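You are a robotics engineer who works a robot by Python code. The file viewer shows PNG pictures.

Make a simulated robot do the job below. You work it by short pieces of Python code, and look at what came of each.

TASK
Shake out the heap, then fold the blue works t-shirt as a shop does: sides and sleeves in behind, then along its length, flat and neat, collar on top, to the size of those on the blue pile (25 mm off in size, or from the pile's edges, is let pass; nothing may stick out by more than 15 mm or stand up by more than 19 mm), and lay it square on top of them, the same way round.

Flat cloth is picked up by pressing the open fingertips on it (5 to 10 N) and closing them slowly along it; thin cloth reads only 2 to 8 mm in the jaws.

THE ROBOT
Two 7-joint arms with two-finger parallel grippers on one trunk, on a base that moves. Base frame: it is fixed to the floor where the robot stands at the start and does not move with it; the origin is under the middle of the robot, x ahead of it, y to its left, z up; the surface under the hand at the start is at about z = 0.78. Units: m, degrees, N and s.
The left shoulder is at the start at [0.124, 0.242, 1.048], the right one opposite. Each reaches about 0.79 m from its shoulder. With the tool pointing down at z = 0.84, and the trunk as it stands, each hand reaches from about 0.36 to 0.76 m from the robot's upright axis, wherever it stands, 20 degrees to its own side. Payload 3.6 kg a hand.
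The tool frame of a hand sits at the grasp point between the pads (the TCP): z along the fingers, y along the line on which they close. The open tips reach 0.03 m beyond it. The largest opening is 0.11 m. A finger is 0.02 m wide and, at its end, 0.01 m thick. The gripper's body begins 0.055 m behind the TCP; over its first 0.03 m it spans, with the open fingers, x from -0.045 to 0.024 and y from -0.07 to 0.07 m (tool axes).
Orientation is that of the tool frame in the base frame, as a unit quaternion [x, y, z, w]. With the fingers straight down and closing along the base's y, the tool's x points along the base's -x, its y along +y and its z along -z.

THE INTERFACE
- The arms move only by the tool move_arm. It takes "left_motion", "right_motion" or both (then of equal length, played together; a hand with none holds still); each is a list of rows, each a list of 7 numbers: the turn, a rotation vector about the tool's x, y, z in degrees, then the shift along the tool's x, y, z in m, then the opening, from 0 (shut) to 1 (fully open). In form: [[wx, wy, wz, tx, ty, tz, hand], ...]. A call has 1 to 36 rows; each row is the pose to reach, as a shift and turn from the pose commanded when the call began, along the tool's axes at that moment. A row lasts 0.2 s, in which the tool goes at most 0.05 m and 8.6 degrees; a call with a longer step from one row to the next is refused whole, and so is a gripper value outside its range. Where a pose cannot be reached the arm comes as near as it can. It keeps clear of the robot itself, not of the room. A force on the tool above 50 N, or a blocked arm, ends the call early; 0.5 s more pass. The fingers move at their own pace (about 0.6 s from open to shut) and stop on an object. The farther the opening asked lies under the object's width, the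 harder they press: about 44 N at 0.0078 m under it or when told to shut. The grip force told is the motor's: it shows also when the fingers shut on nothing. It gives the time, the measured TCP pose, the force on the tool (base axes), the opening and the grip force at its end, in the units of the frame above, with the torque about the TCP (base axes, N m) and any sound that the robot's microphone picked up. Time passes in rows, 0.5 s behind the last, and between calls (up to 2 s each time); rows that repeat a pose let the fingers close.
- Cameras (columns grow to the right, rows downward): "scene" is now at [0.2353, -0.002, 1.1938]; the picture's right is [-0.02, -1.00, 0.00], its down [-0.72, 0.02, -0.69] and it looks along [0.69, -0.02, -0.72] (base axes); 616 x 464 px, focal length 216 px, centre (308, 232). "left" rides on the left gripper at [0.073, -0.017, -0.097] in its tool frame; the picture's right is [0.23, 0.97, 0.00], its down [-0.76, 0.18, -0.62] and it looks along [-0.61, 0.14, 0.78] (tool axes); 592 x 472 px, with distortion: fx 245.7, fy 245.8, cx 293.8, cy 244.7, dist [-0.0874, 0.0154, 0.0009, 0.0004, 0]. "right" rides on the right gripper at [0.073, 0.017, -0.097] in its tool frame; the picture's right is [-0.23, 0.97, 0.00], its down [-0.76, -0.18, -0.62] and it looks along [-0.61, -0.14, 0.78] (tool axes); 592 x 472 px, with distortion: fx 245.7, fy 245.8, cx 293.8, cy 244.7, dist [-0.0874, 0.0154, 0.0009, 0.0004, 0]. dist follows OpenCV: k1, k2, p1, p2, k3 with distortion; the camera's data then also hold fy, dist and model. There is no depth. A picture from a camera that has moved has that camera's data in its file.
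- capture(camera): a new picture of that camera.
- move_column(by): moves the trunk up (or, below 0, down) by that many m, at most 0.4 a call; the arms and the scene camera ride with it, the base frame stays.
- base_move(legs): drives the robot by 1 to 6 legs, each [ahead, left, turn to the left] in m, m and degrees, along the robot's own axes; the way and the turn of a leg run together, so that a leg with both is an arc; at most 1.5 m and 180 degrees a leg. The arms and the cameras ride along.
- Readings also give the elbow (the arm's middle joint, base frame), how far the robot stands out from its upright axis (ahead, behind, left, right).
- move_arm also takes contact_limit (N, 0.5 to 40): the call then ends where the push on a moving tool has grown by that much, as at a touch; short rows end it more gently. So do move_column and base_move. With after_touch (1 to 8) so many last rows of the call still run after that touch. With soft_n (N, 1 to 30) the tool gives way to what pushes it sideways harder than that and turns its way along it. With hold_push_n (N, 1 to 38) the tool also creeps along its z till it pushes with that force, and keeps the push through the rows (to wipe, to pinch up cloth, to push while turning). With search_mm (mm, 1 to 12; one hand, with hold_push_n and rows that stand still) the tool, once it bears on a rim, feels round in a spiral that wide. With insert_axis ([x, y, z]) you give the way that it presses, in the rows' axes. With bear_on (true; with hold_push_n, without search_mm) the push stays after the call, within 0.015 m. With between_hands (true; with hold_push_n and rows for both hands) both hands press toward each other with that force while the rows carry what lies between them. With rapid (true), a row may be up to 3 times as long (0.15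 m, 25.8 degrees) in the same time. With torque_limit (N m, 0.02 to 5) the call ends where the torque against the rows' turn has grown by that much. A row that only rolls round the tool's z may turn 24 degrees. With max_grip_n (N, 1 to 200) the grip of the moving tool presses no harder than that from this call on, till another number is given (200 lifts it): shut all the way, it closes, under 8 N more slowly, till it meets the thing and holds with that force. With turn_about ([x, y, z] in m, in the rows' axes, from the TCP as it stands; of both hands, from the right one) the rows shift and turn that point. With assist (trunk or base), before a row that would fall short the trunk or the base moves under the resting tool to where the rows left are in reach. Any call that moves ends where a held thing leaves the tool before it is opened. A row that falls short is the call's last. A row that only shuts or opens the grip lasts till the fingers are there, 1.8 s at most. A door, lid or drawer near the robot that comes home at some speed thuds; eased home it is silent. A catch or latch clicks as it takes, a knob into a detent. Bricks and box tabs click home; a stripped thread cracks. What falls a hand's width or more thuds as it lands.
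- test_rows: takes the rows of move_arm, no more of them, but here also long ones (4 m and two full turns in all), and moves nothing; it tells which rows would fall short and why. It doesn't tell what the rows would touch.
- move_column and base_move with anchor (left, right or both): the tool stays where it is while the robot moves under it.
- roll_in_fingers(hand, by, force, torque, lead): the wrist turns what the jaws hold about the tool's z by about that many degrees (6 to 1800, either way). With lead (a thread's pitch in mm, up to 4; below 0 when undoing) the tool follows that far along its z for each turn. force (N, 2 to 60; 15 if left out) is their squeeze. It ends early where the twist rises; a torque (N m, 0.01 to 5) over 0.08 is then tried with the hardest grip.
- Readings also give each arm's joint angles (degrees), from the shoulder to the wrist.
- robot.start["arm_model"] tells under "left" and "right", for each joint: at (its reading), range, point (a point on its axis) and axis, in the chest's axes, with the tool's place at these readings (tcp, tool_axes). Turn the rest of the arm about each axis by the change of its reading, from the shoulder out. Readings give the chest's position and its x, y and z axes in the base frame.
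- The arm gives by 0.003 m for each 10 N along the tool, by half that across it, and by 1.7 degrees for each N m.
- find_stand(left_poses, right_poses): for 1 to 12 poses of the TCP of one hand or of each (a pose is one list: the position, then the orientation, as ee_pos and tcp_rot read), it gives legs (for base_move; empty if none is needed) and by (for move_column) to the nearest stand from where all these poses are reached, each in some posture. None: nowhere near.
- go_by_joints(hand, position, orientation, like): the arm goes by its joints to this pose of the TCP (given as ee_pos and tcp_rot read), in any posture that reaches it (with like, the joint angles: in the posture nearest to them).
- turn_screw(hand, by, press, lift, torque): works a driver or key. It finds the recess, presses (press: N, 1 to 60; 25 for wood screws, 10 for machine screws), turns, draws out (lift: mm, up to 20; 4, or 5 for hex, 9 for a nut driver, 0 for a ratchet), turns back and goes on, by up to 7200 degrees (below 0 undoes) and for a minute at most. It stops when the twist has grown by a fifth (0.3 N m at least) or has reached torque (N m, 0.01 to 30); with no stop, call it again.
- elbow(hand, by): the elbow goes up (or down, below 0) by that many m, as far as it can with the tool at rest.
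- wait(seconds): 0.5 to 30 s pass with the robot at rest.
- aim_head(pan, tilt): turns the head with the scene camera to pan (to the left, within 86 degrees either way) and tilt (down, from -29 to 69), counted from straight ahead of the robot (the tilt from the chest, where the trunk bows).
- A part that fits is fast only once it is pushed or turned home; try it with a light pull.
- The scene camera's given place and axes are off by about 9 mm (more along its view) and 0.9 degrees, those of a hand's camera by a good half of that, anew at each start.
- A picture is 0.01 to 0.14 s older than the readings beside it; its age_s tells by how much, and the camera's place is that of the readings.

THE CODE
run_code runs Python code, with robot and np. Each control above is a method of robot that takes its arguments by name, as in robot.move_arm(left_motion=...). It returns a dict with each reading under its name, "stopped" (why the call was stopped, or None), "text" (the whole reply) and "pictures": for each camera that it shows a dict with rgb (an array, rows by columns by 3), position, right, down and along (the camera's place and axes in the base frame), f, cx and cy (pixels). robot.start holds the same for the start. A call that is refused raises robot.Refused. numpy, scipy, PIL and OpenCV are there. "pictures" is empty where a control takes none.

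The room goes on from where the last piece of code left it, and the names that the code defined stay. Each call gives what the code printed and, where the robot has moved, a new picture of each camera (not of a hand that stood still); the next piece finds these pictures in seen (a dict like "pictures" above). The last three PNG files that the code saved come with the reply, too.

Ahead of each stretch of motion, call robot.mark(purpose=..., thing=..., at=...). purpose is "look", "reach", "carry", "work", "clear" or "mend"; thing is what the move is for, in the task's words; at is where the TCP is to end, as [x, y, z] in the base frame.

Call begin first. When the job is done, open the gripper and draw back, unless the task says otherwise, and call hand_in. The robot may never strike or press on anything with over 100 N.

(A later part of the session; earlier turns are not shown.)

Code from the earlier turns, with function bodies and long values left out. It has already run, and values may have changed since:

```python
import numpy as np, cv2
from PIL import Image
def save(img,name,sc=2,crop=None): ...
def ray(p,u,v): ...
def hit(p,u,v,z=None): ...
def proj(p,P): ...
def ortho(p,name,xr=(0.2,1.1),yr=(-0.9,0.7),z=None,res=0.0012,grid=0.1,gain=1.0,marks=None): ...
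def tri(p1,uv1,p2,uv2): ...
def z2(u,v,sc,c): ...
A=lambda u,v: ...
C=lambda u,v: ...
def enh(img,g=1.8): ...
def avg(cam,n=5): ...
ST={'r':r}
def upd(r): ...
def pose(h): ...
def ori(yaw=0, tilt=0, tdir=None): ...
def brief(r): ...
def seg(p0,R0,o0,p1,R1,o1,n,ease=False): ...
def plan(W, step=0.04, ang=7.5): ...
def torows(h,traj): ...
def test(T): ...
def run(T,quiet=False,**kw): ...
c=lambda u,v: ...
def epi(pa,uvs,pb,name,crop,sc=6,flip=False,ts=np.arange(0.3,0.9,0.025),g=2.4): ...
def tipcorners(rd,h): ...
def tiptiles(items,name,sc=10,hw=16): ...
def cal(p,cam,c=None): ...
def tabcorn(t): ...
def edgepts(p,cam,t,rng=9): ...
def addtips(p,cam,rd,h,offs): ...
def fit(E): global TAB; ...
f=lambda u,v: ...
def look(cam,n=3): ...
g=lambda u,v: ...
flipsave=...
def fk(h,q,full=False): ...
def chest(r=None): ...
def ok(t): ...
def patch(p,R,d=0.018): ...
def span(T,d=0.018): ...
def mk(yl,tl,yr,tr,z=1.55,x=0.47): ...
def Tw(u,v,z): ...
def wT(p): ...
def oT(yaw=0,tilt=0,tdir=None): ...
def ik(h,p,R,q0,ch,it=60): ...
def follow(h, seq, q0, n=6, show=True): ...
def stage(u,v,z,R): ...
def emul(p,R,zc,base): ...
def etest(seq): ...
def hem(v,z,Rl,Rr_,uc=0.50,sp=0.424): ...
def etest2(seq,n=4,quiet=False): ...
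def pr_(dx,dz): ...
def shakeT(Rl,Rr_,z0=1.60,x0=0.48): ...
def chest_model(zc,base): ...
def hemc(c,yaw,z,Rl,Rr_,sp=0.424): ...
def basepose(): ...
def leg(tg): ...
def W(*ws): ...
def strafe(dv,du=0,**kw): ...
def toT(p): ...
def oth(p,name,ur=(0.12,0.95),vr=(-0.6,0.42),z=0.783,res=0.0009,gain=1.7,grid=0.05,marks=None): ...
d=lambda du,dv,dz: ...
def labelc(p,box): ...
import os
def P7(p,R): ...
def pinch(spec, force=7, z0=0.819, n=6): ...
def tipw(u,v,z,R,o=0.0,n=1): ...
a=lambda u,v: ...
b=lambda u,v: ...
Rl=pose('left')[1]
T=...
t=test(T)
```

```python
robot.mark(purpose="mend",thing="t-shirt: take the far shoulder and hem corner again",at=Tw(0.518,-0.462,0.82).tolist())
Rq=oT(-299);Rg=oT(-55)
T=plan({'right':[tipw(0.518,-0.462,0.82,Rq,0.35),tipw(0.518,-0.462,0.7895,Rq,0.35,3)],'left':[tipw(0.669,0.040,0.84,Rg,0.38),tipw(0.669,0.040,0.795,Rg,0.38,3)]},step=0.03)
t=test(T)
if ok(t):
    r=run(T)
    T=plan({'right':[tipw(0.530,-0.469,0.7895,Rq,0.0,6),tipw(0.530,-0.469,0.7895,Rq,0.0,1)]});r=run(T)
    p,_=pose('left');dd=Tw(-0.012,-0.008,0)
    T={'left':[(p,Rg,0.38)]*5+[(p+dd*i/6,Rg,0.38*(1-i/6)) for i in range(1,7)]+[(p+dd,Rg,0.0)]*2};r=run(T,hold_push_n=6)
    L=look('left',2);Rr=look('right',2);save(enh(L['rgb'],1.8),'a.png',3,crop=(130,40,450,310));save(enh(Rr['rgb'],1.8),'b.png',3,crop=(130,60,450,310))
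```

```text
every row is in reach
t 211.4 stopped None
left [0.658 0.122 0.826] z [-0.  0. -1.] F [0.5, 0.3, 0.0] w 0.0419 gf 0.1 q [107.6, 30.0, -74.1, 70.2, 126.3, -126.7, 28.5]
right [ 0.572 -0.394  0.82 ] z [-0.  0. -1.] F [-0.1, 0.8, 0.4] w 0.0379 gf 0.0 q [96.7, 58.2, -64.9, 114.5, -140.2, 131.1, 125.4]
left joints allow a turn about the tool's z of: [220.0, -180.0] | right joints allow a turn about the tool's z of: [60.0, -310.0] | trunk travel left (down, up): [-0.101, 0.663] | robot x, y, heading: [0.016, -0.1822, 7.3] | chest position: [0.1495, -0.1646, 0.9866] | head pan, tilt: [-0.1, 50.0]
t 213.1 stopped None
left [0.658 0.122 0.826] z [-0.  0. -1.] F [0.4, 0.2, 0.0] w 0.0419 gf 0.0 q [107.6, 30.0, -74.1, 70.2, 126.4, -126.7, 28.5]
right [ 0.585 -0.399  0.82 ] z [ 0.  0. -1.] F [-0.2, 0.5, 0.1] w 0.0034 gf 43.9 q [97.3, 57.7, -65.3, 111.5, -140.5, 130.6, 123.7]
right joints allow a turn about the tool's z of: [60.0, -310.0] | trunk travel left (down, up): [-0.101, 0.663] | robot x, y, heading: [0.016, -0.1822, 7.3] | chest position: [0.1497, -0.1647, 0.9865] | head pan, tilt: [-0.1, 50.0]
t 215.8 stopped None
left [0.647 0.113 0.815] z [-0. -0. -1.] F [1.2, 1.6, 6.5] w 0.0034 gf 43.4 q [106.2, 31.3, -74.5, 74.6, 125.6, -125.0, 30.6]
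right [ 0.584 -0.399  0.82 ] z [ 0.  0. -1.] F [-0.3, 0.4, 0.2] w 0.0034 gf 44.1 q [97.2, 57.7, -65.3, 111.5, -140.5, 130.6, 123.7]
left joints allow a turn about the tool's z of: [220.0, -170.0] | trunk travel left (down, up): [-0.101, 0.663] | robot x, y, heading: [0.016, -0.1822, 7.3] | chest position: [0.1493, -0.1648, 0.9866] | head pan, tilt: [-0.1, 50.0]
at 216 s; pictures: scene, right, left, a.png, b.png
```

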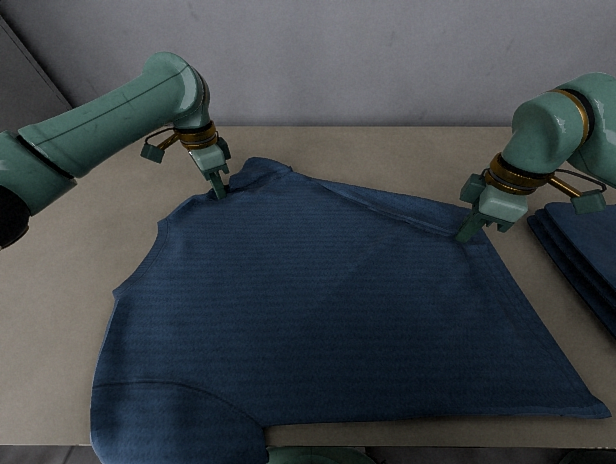

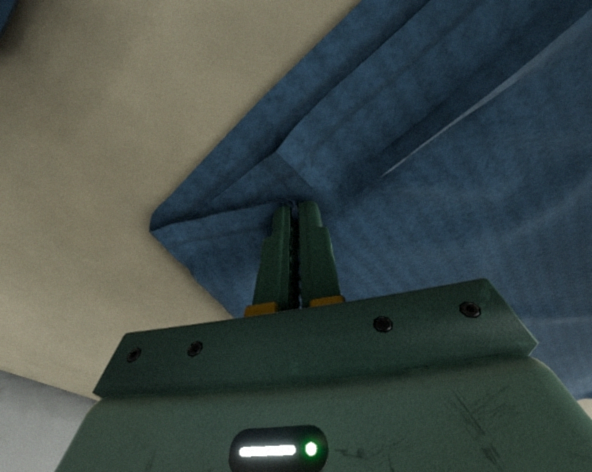

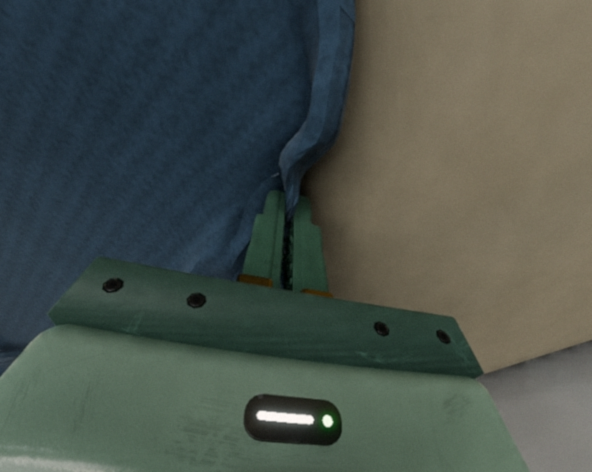

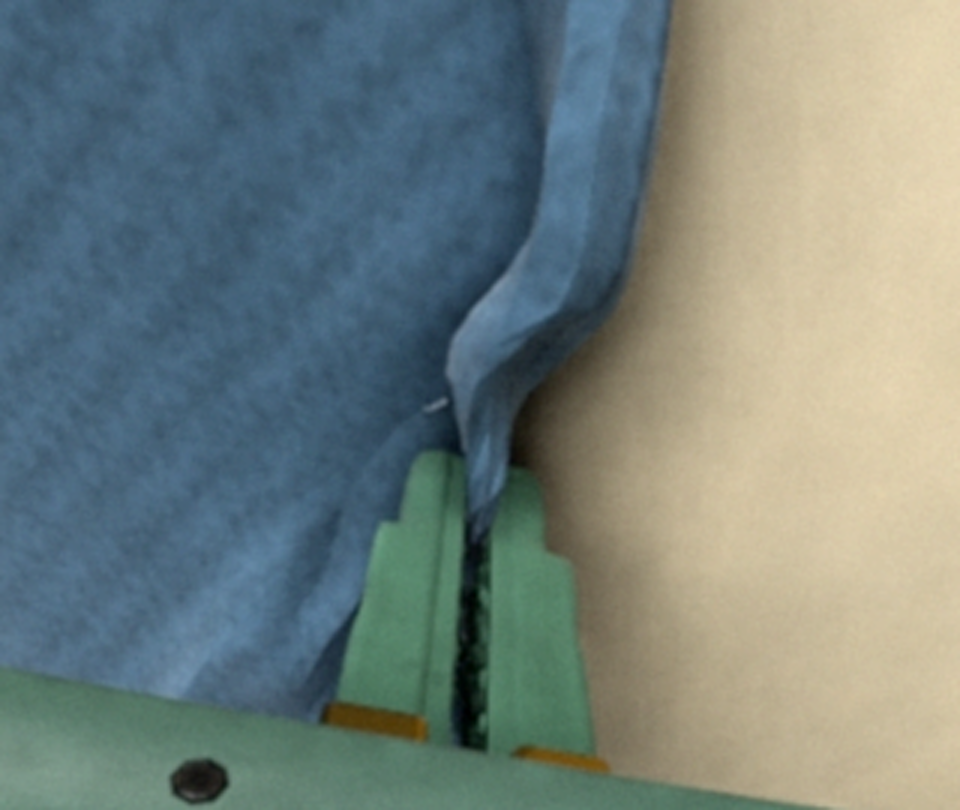

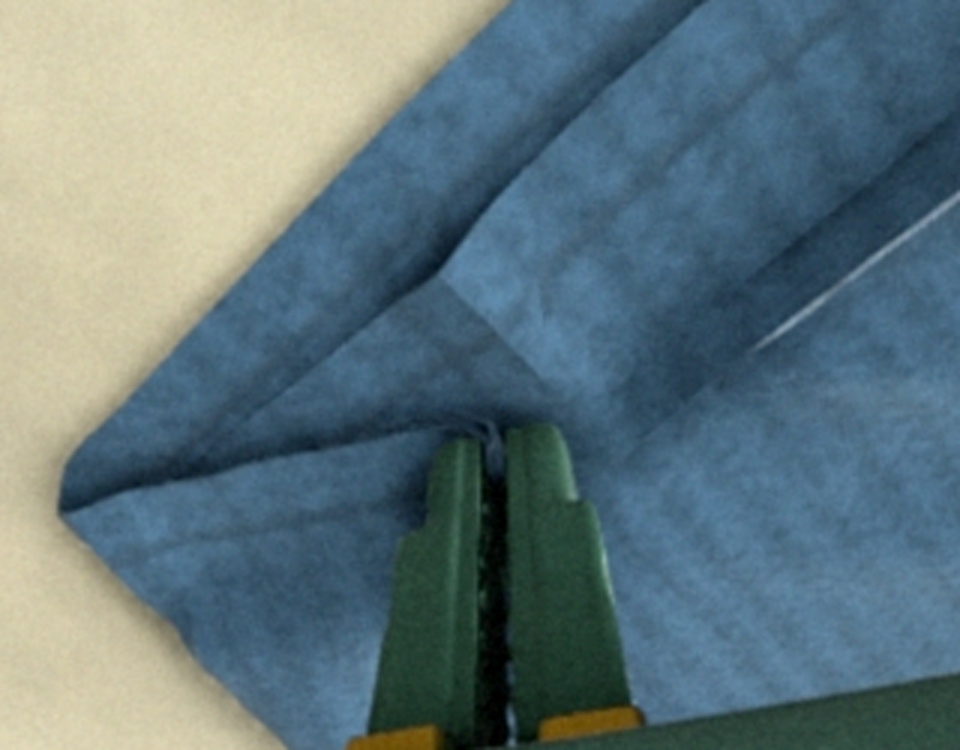

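```python
T=plan({'right':[tipw(0.545,-0.485,0.82,oT(-290))],'left':[tipw(0.65,0.042,0.82,oT(-62))]},step=0.012)
r=run(T);S=look('scene',3);Rr=look('right',2);save(enh(S['rgb'],2.4),'a.png',3,crop=(140,120,600,330));save(enh(Rr['rgb'],1.8),'b.png',3,crop=(100,30,480,310))
```

```text
t 217.1 stopped None
left [0.64  0.122 0.848] z [-0.  0. -1.] F [0.5, 0.0, -0.4] w 0.0034 gf 44.1 q [109.9, 33.1, -74.5, 76.5, 131.4, -129.8, 27.0]
right [ 0.601 -0.414  0.85 ] z [-0. -0. -1.] F [-0.2, 0.7, -0.2] w 0.0034 gf 44.4 q [104.5, 57.9, -68.7, 106.6, -139.0, 133.3, 109.5]
left joints allow a turn about the tool's z of: [220.0, -180.0] | right joints allow a turn about the tool's z of: [80.0, -290.0] | trunk travel left (down, up): [-0.101, 0.663] | robot x, y, heading: [0.016, -0.1822, 7.3] | chest position: [0.1498, -0.1646, 0.9865] | head pan, tilt: [-0.1, 50.0]
at 217 s; pictures: scene, right, left, a.png, b.png
```

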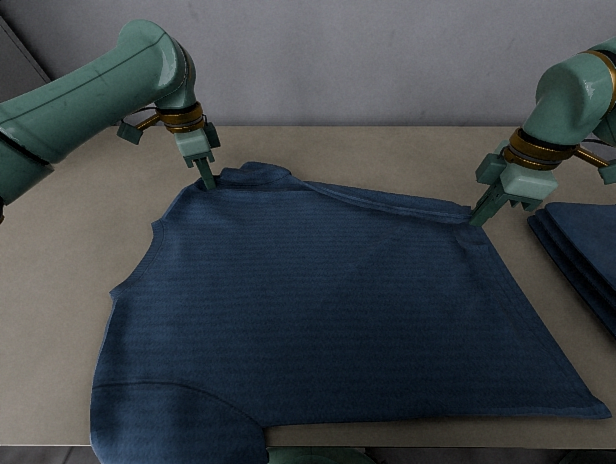

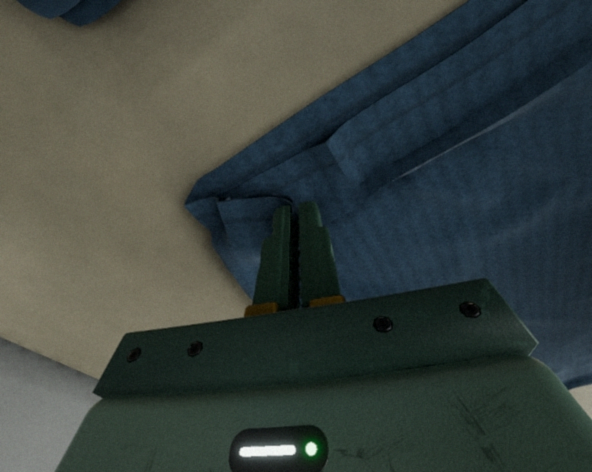

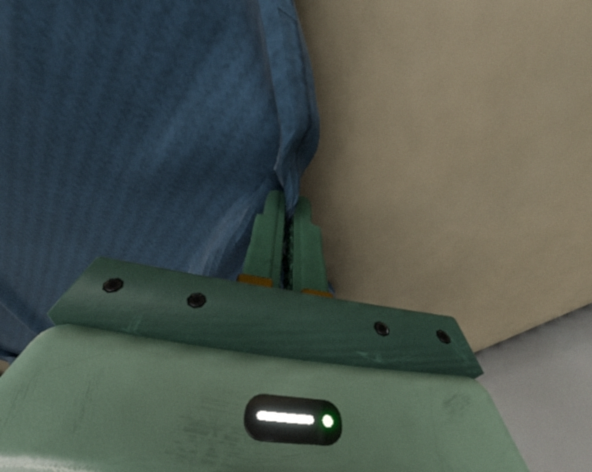

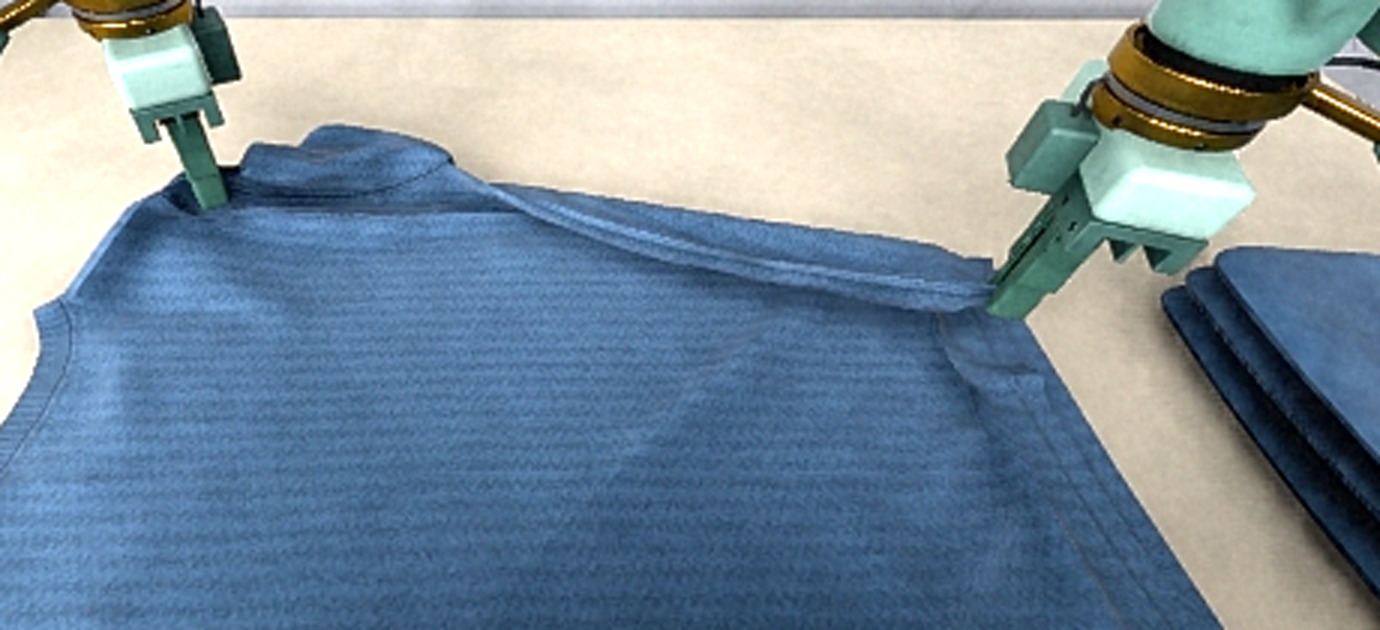

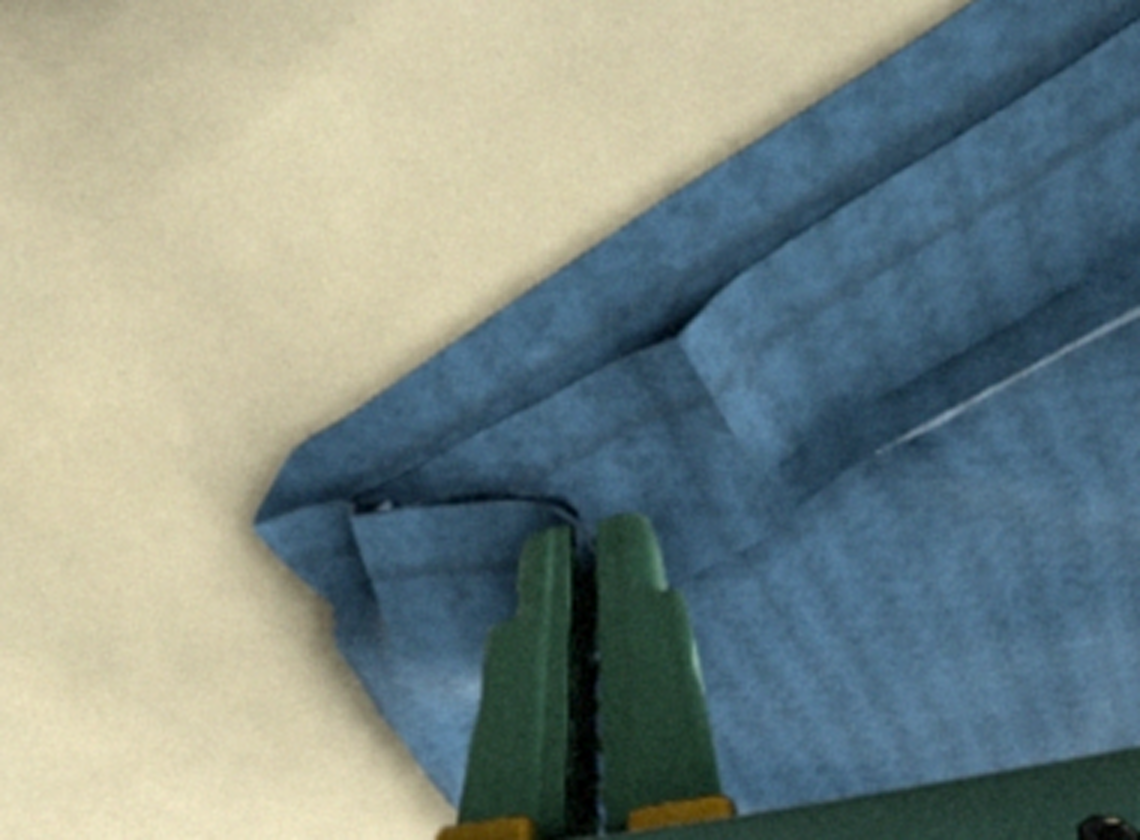

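```python
T=plan({'right':[tipw(0.59,-0.51,0.865,oT(-278,8,0)),tipw(0.615,-0.52,0.905,oT(-270,18,0))],'left':[tipw(0.63,0.048,0.868,oT(-75,8,0)),tipw(0.595,0.054,0.918,oT(-88,18,0))]},step=0.02)
t=test(T)
if ok(t):
    r=run(T);S=look('scene',3);Rr=look('right',3);L=look('left',3);save(enh(S['rgb'],2.4),'a.png',3,crop=(100,100,560,330));flipsave(Rr,'b.png',g=2.2,sc=3,crop=(100,60,480,320))
```

```text
every row is in reach
t 219.7 stopped None
left [0.574 0.127 0.946] z [ 0.31  0.04 -0.95] F [0.5, -0.5, -0.8] w 0.0032 gf 43.8 q [116.1, 46.8, -67.0, 105.8, 132.2, -132.1, 16.6]
right [ 0.666 -0.44   0.934] z [ 0.31  0.04 -0.95] F [0.1, 0.6, -0.4] w 0.0034 gf 43.8 q [114.6, 58.7, -67.9, 99.4, -140.2, 124.3, 85.3]
left joints allow a turn about the tool's z of: [210.0, -190.0] | right joints allow a turn about the tool's z of: [100.0, -270.0] | trunk travel left (down, up): [-0.101, 0.663] | robot x, y, heading: [0.016, -0.1822, 7.3] | chest position: [0.1497, -0.1647, 0.9865] | head pan, tilt: [-0.1, 50.0]
at 220 s; pictures: scene, right, left, a.png, b.png
```

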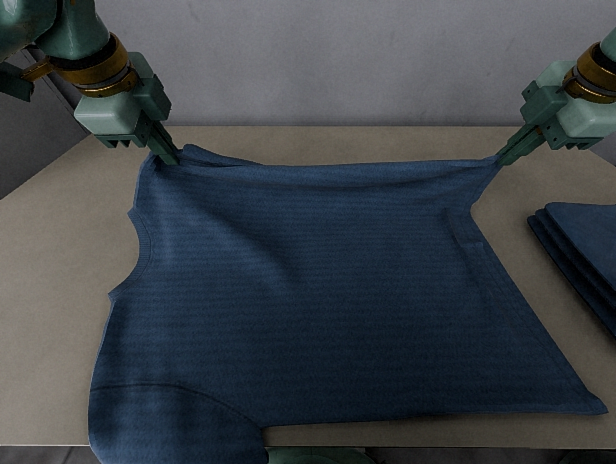

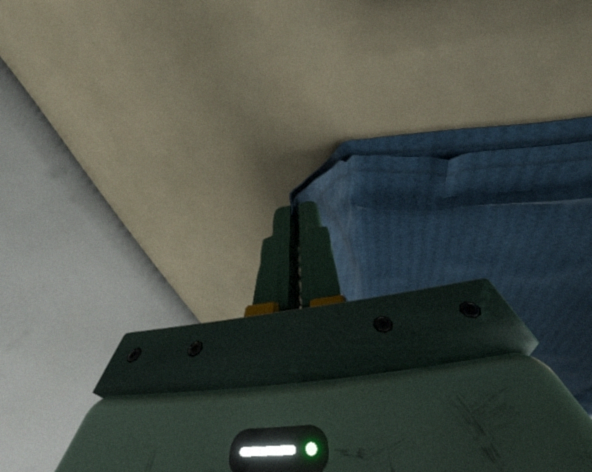

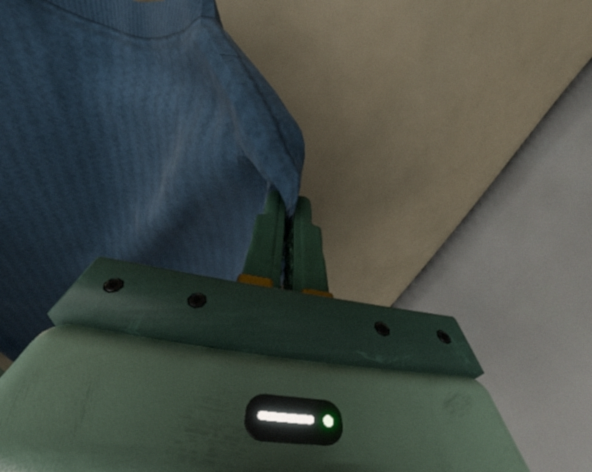

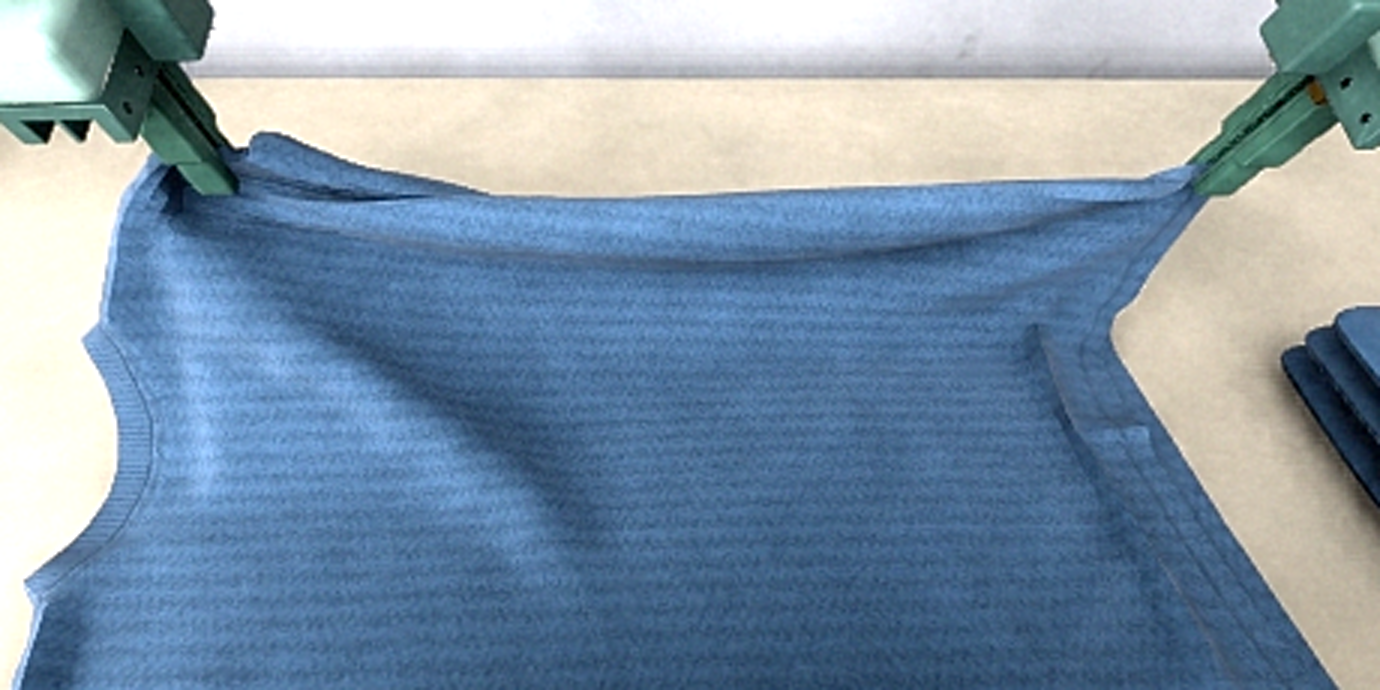

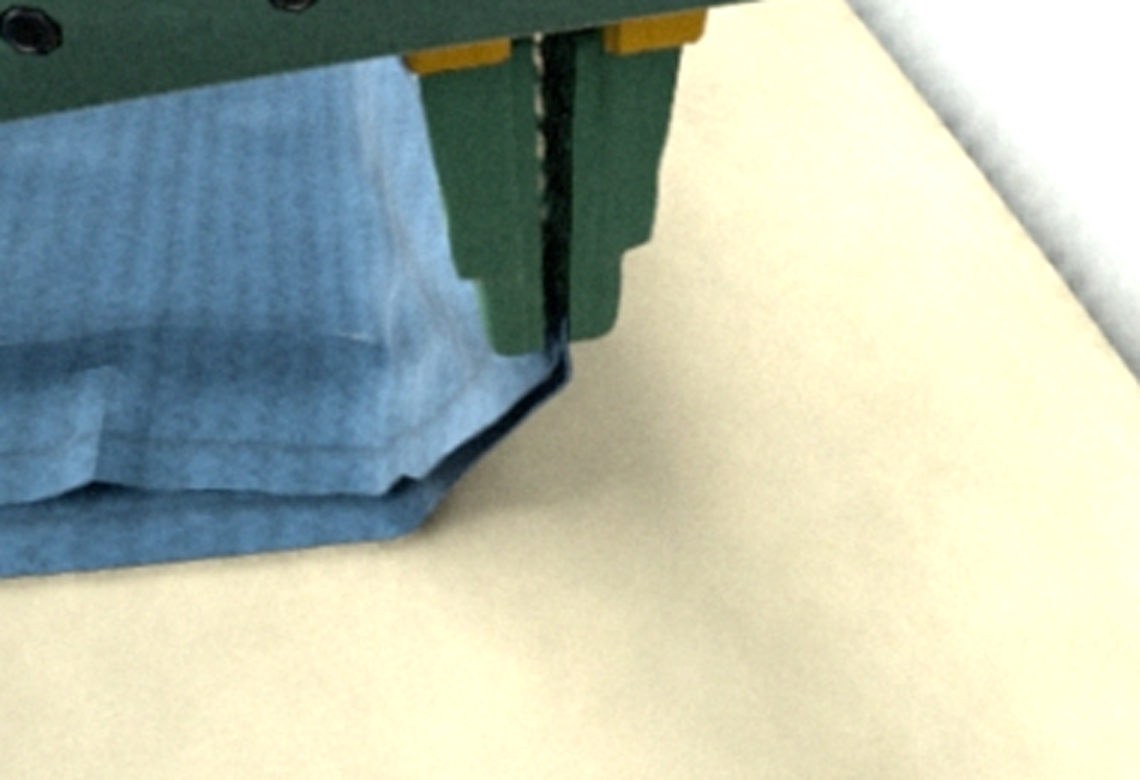

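```python
T=plan({'right':[tipw(0.622,-0.52,0.872,oT(-270,26,0)),tipw(0.616,-0.52,0.845,oT(-270,32,0)),tipw(0.592,-0.52,0.824,oT(-270,36,0)),tipw(0.562,-0.52,0.806,oT(-270,40,0))],
        'left':[tipw(0.612,0.053,0.875,oT(-88,20,0)),tipw(0.612,0.053,0.845,oT(-88,22,0)),tipw(0.602,0.053,0.822,oT(-88,25,0)),tipw(0.59,0.053,0.806,oT(-88,25,0))]},step=0.016)
T2=None;t=test(T)
if ok(t):
    r=run(T,quiet=True)
    T=plan({'left':[tipw(0.588,0.053,0.812,oT(-88,25,0),0.22,2),tipw(0.585,0.056,0.845,oT(-88,18,0),0.35),tipw(0.67,0.02,0.885,oT(-90,0,0),0.8)]})
    r=run(T)
    S=look('scene',5);L=look('left',5);save(enh(L['rgb'],2.2),'b.png',4,crop=(130,0,430,290));oth(S,'c.png',vr=(-0.7,0.3),z=0.79)
    oth(L,'a.png',ur=(0.52,0.78),vr=(-0.16,0.16),res=0.0003,z=0.795,gain=2)
```

```text
every row is in reach
t 224.7 stopped None
left [0.662 0.104 0.915] z [-0.01 -0.   -1.  ] F [0.2, 0.2, -0.3] w 0.0883 gf 0.1 q [117.0, 24.4, -72.5, 62.7, 140.1, -141.3, 2.7]
right [ 0.604 -0.447  0.828] z [ 0.63  0.08 -0.77] F [0.0, -0.1, -0.7] w 0.0034 gf 43.7 q [81.3, 80.8, -58.2, 133.6, -148.5, 82.8, 122.4]
left joints allow a turn about the tool's z of: [190.0, -200.0] | trunk travel left (down, up): [-0.101, 0.663] | robot x, y, heading: [0.016, -0.1822, 7.3] | chest position: [0.1492, -0.1644, 0.987] | head pan, tilt: [-0.1, 50.0]
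at 225 s; pictures: scene, right, left, b.png, c.png, a.png
```

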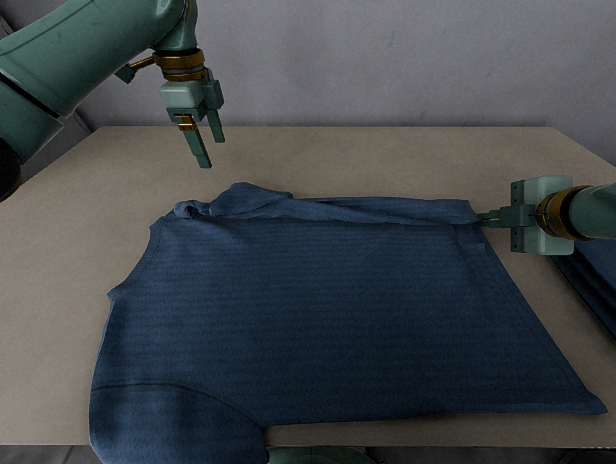

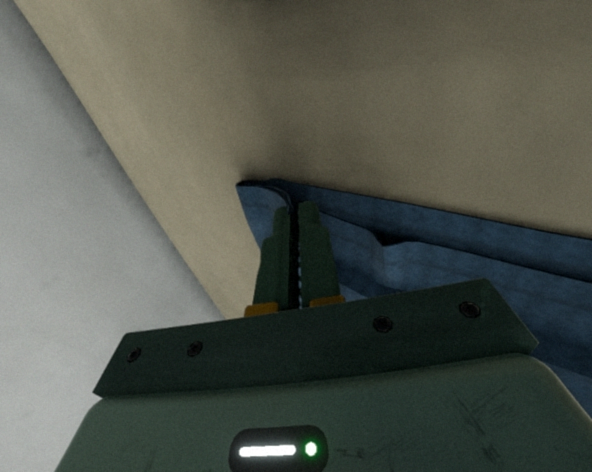

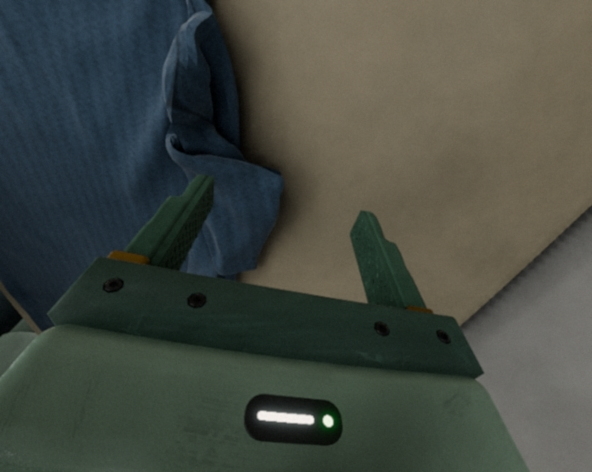

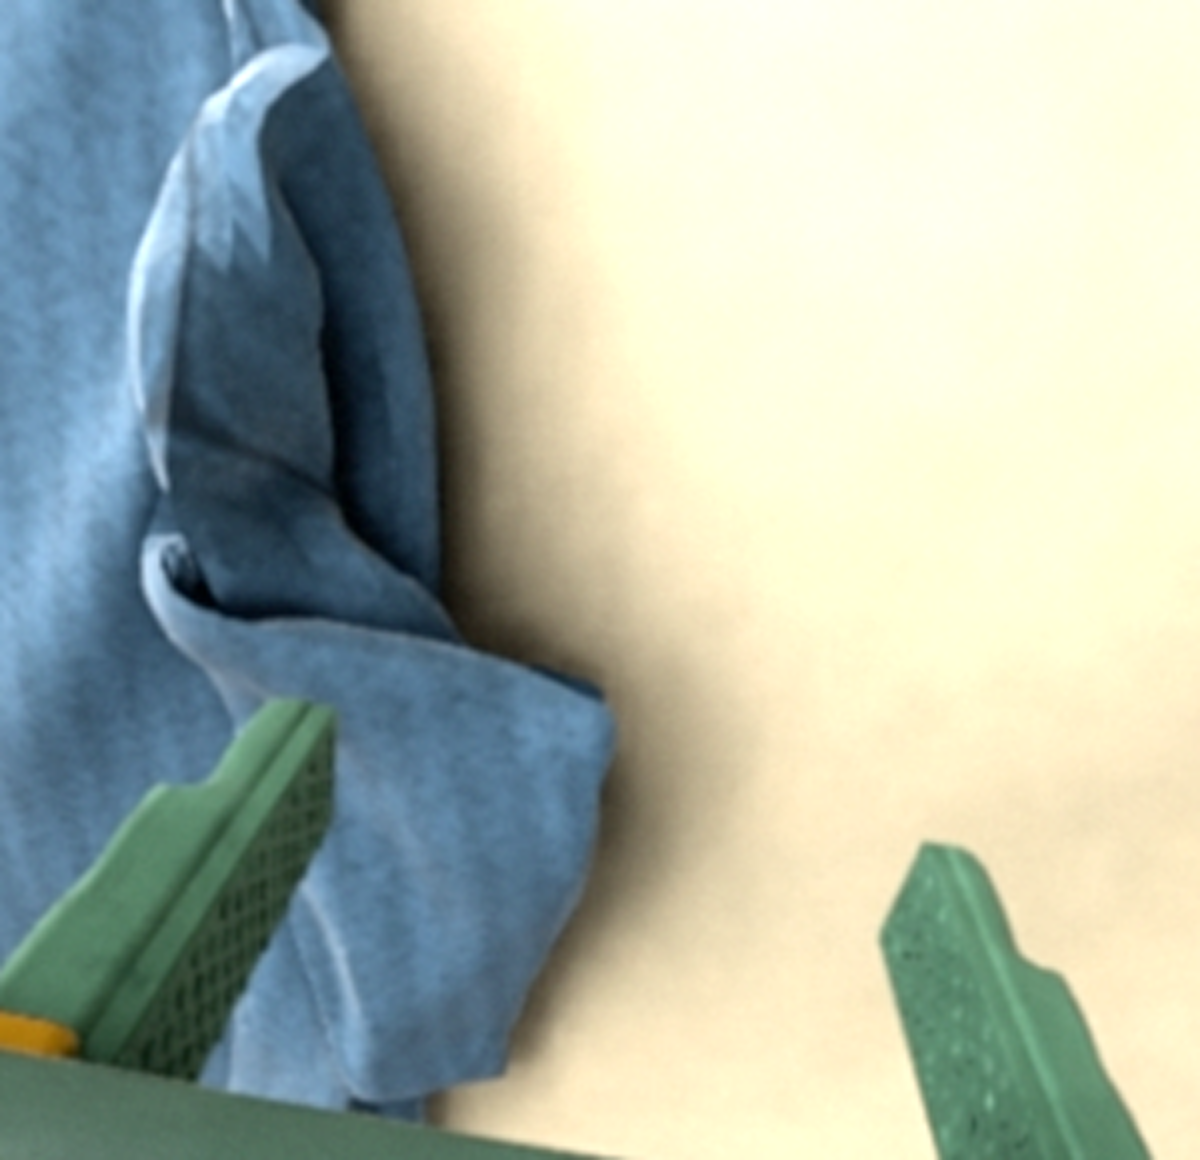

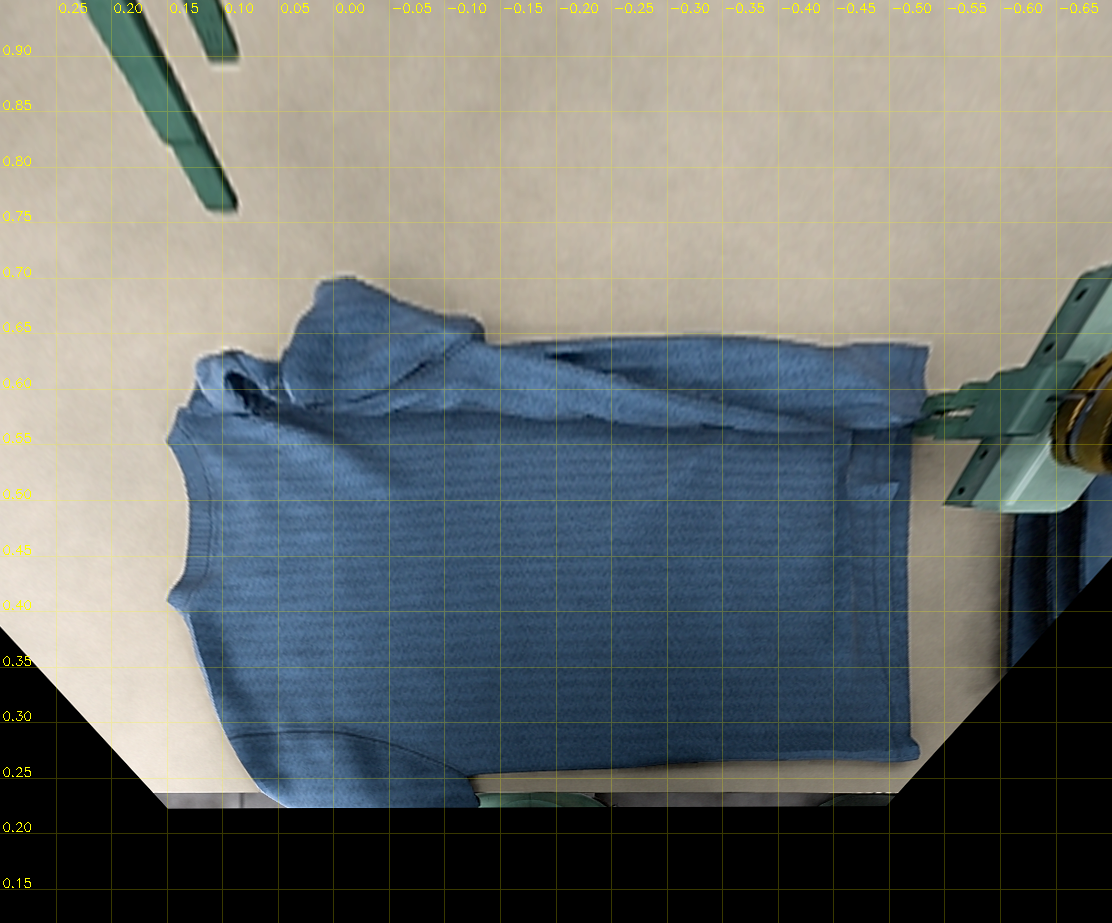

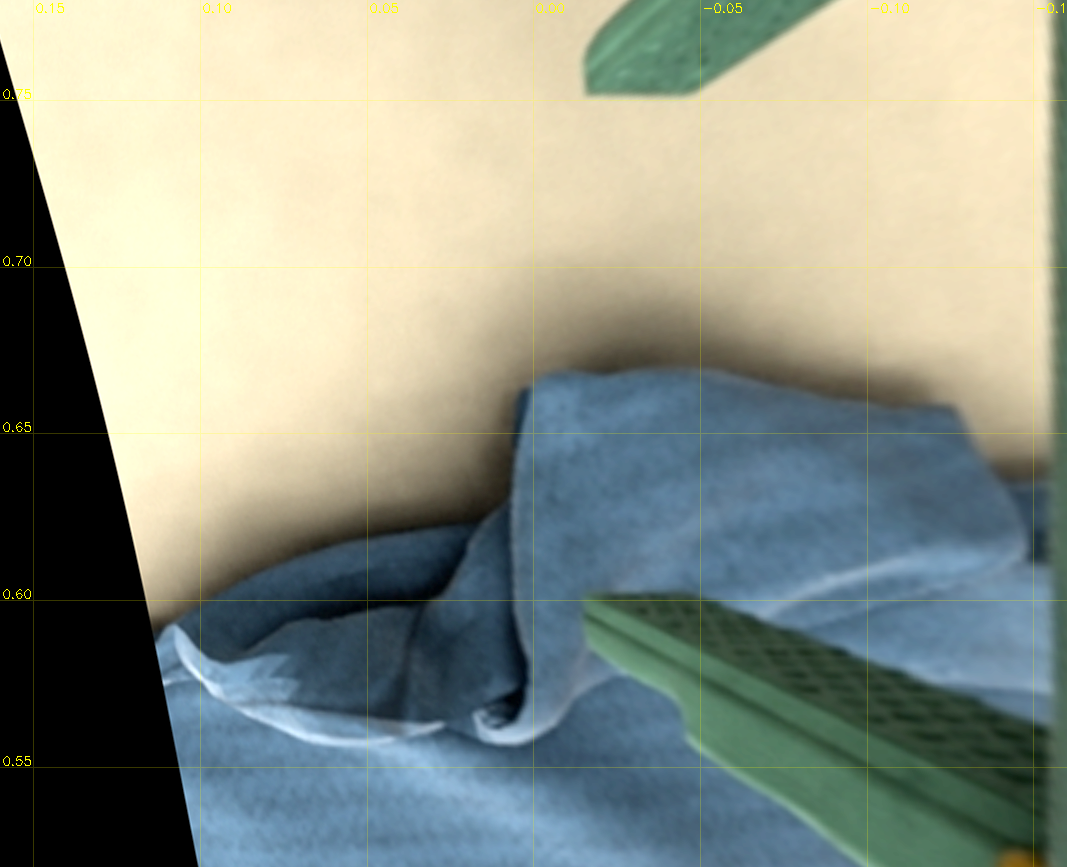

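```python
ps=look('scene',4); pl=look('left',4); pr=look('right',4)
save(ps['rgb'],'a.png',2); save(pl['rgb'],'b.png',2); save(pr['rgb'],'c.png',2)
```

```text
at 225 s; pictures: a.png, b.png, c.png
```

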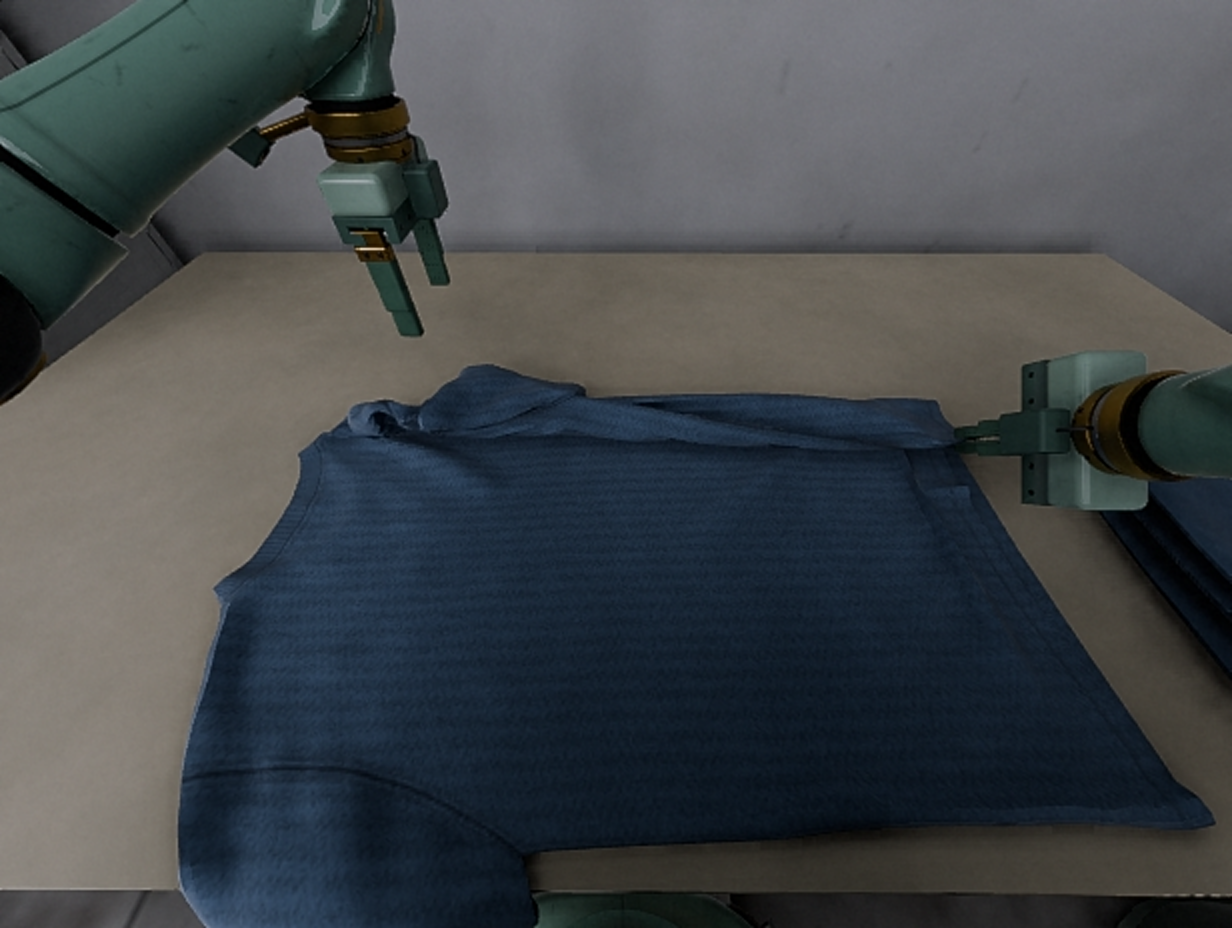

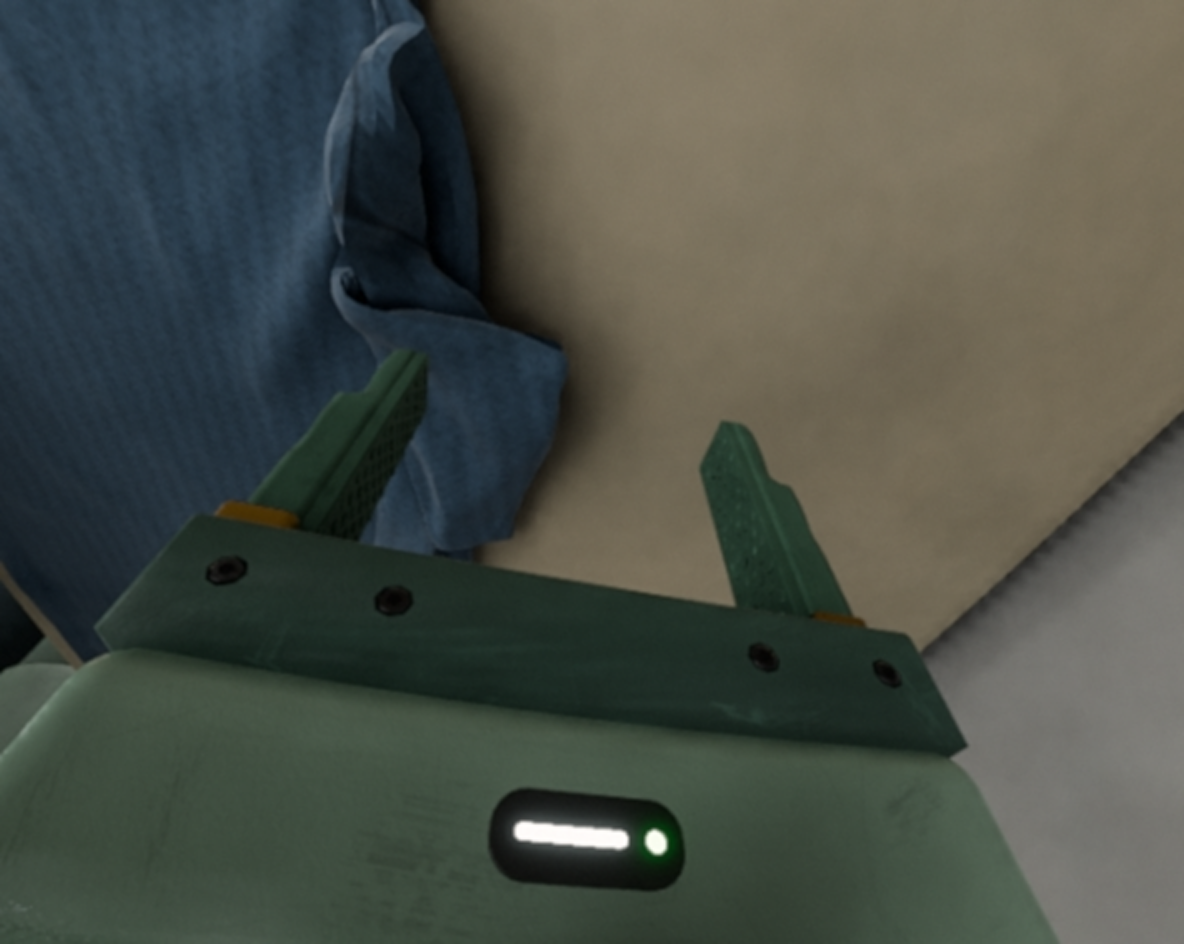

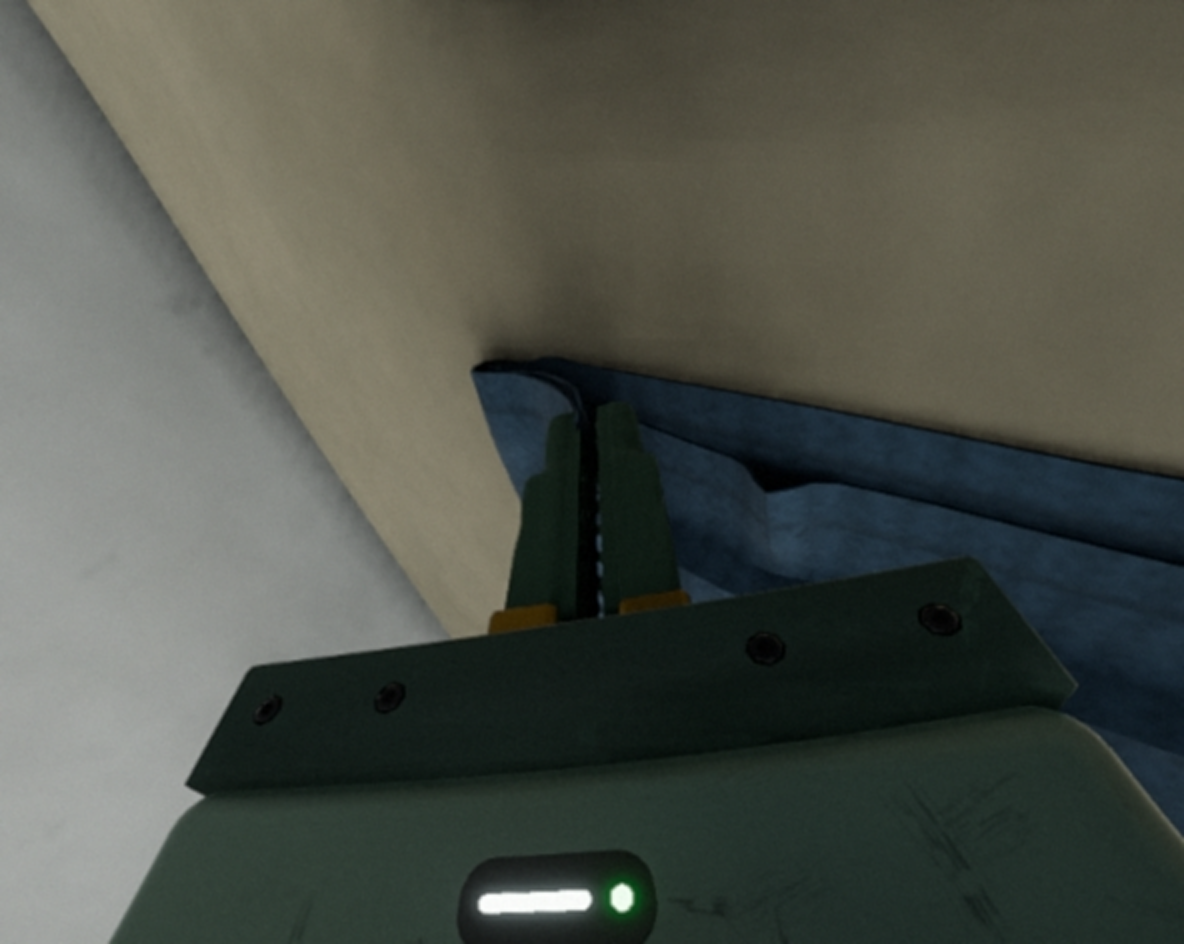

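```python
ps=look('scene',8); pl=look('left',8)
save(enh(ps['rgb'],2.2),'a.png',7,(140,165,330,250))
save(enh(pl['rgb'],2.0),'b.png',4,(120,0,380,300))
oth(pl,'c.png',ur=(0.45,0.78),vr=(-0.2,0.2),z=0.795,res=0.0004,gain=2.0,grid=0.02)
brief(ST['r'])
```

```text
t 224.7 stopped None
left [0.662 0.104 0.915] z [-0.01 -0.   -1.  ] F [0.2, 0.2, -0.3] w 0.0883 gf 0.1 q [117.0, 24.4, -72.5, 62.7, 140.1, -141.3, 2.7]
right [ 0.604 -0.447  0.828] z [ 0.63  0.08 -0.77] F [0.0, -0.1, -0.7] w 0.0034 gf 43.7 q [81.3, 80.8, -58.2, 133.6, -148.5, 82.8, 122.4]
left joints allow a turn about the tool's z of: [190.0, -200.0] | trunk travel left (down, up): [-0.101, 0.663] | robot x, y, heading: [0.016, -0.1822, 7.3] | chest position: [0.1492, -0.1644, 0.987] | head pan, tilt: [-0.1, 50.0]
at 225 s; pictures: a.png, b.png, c.png
```

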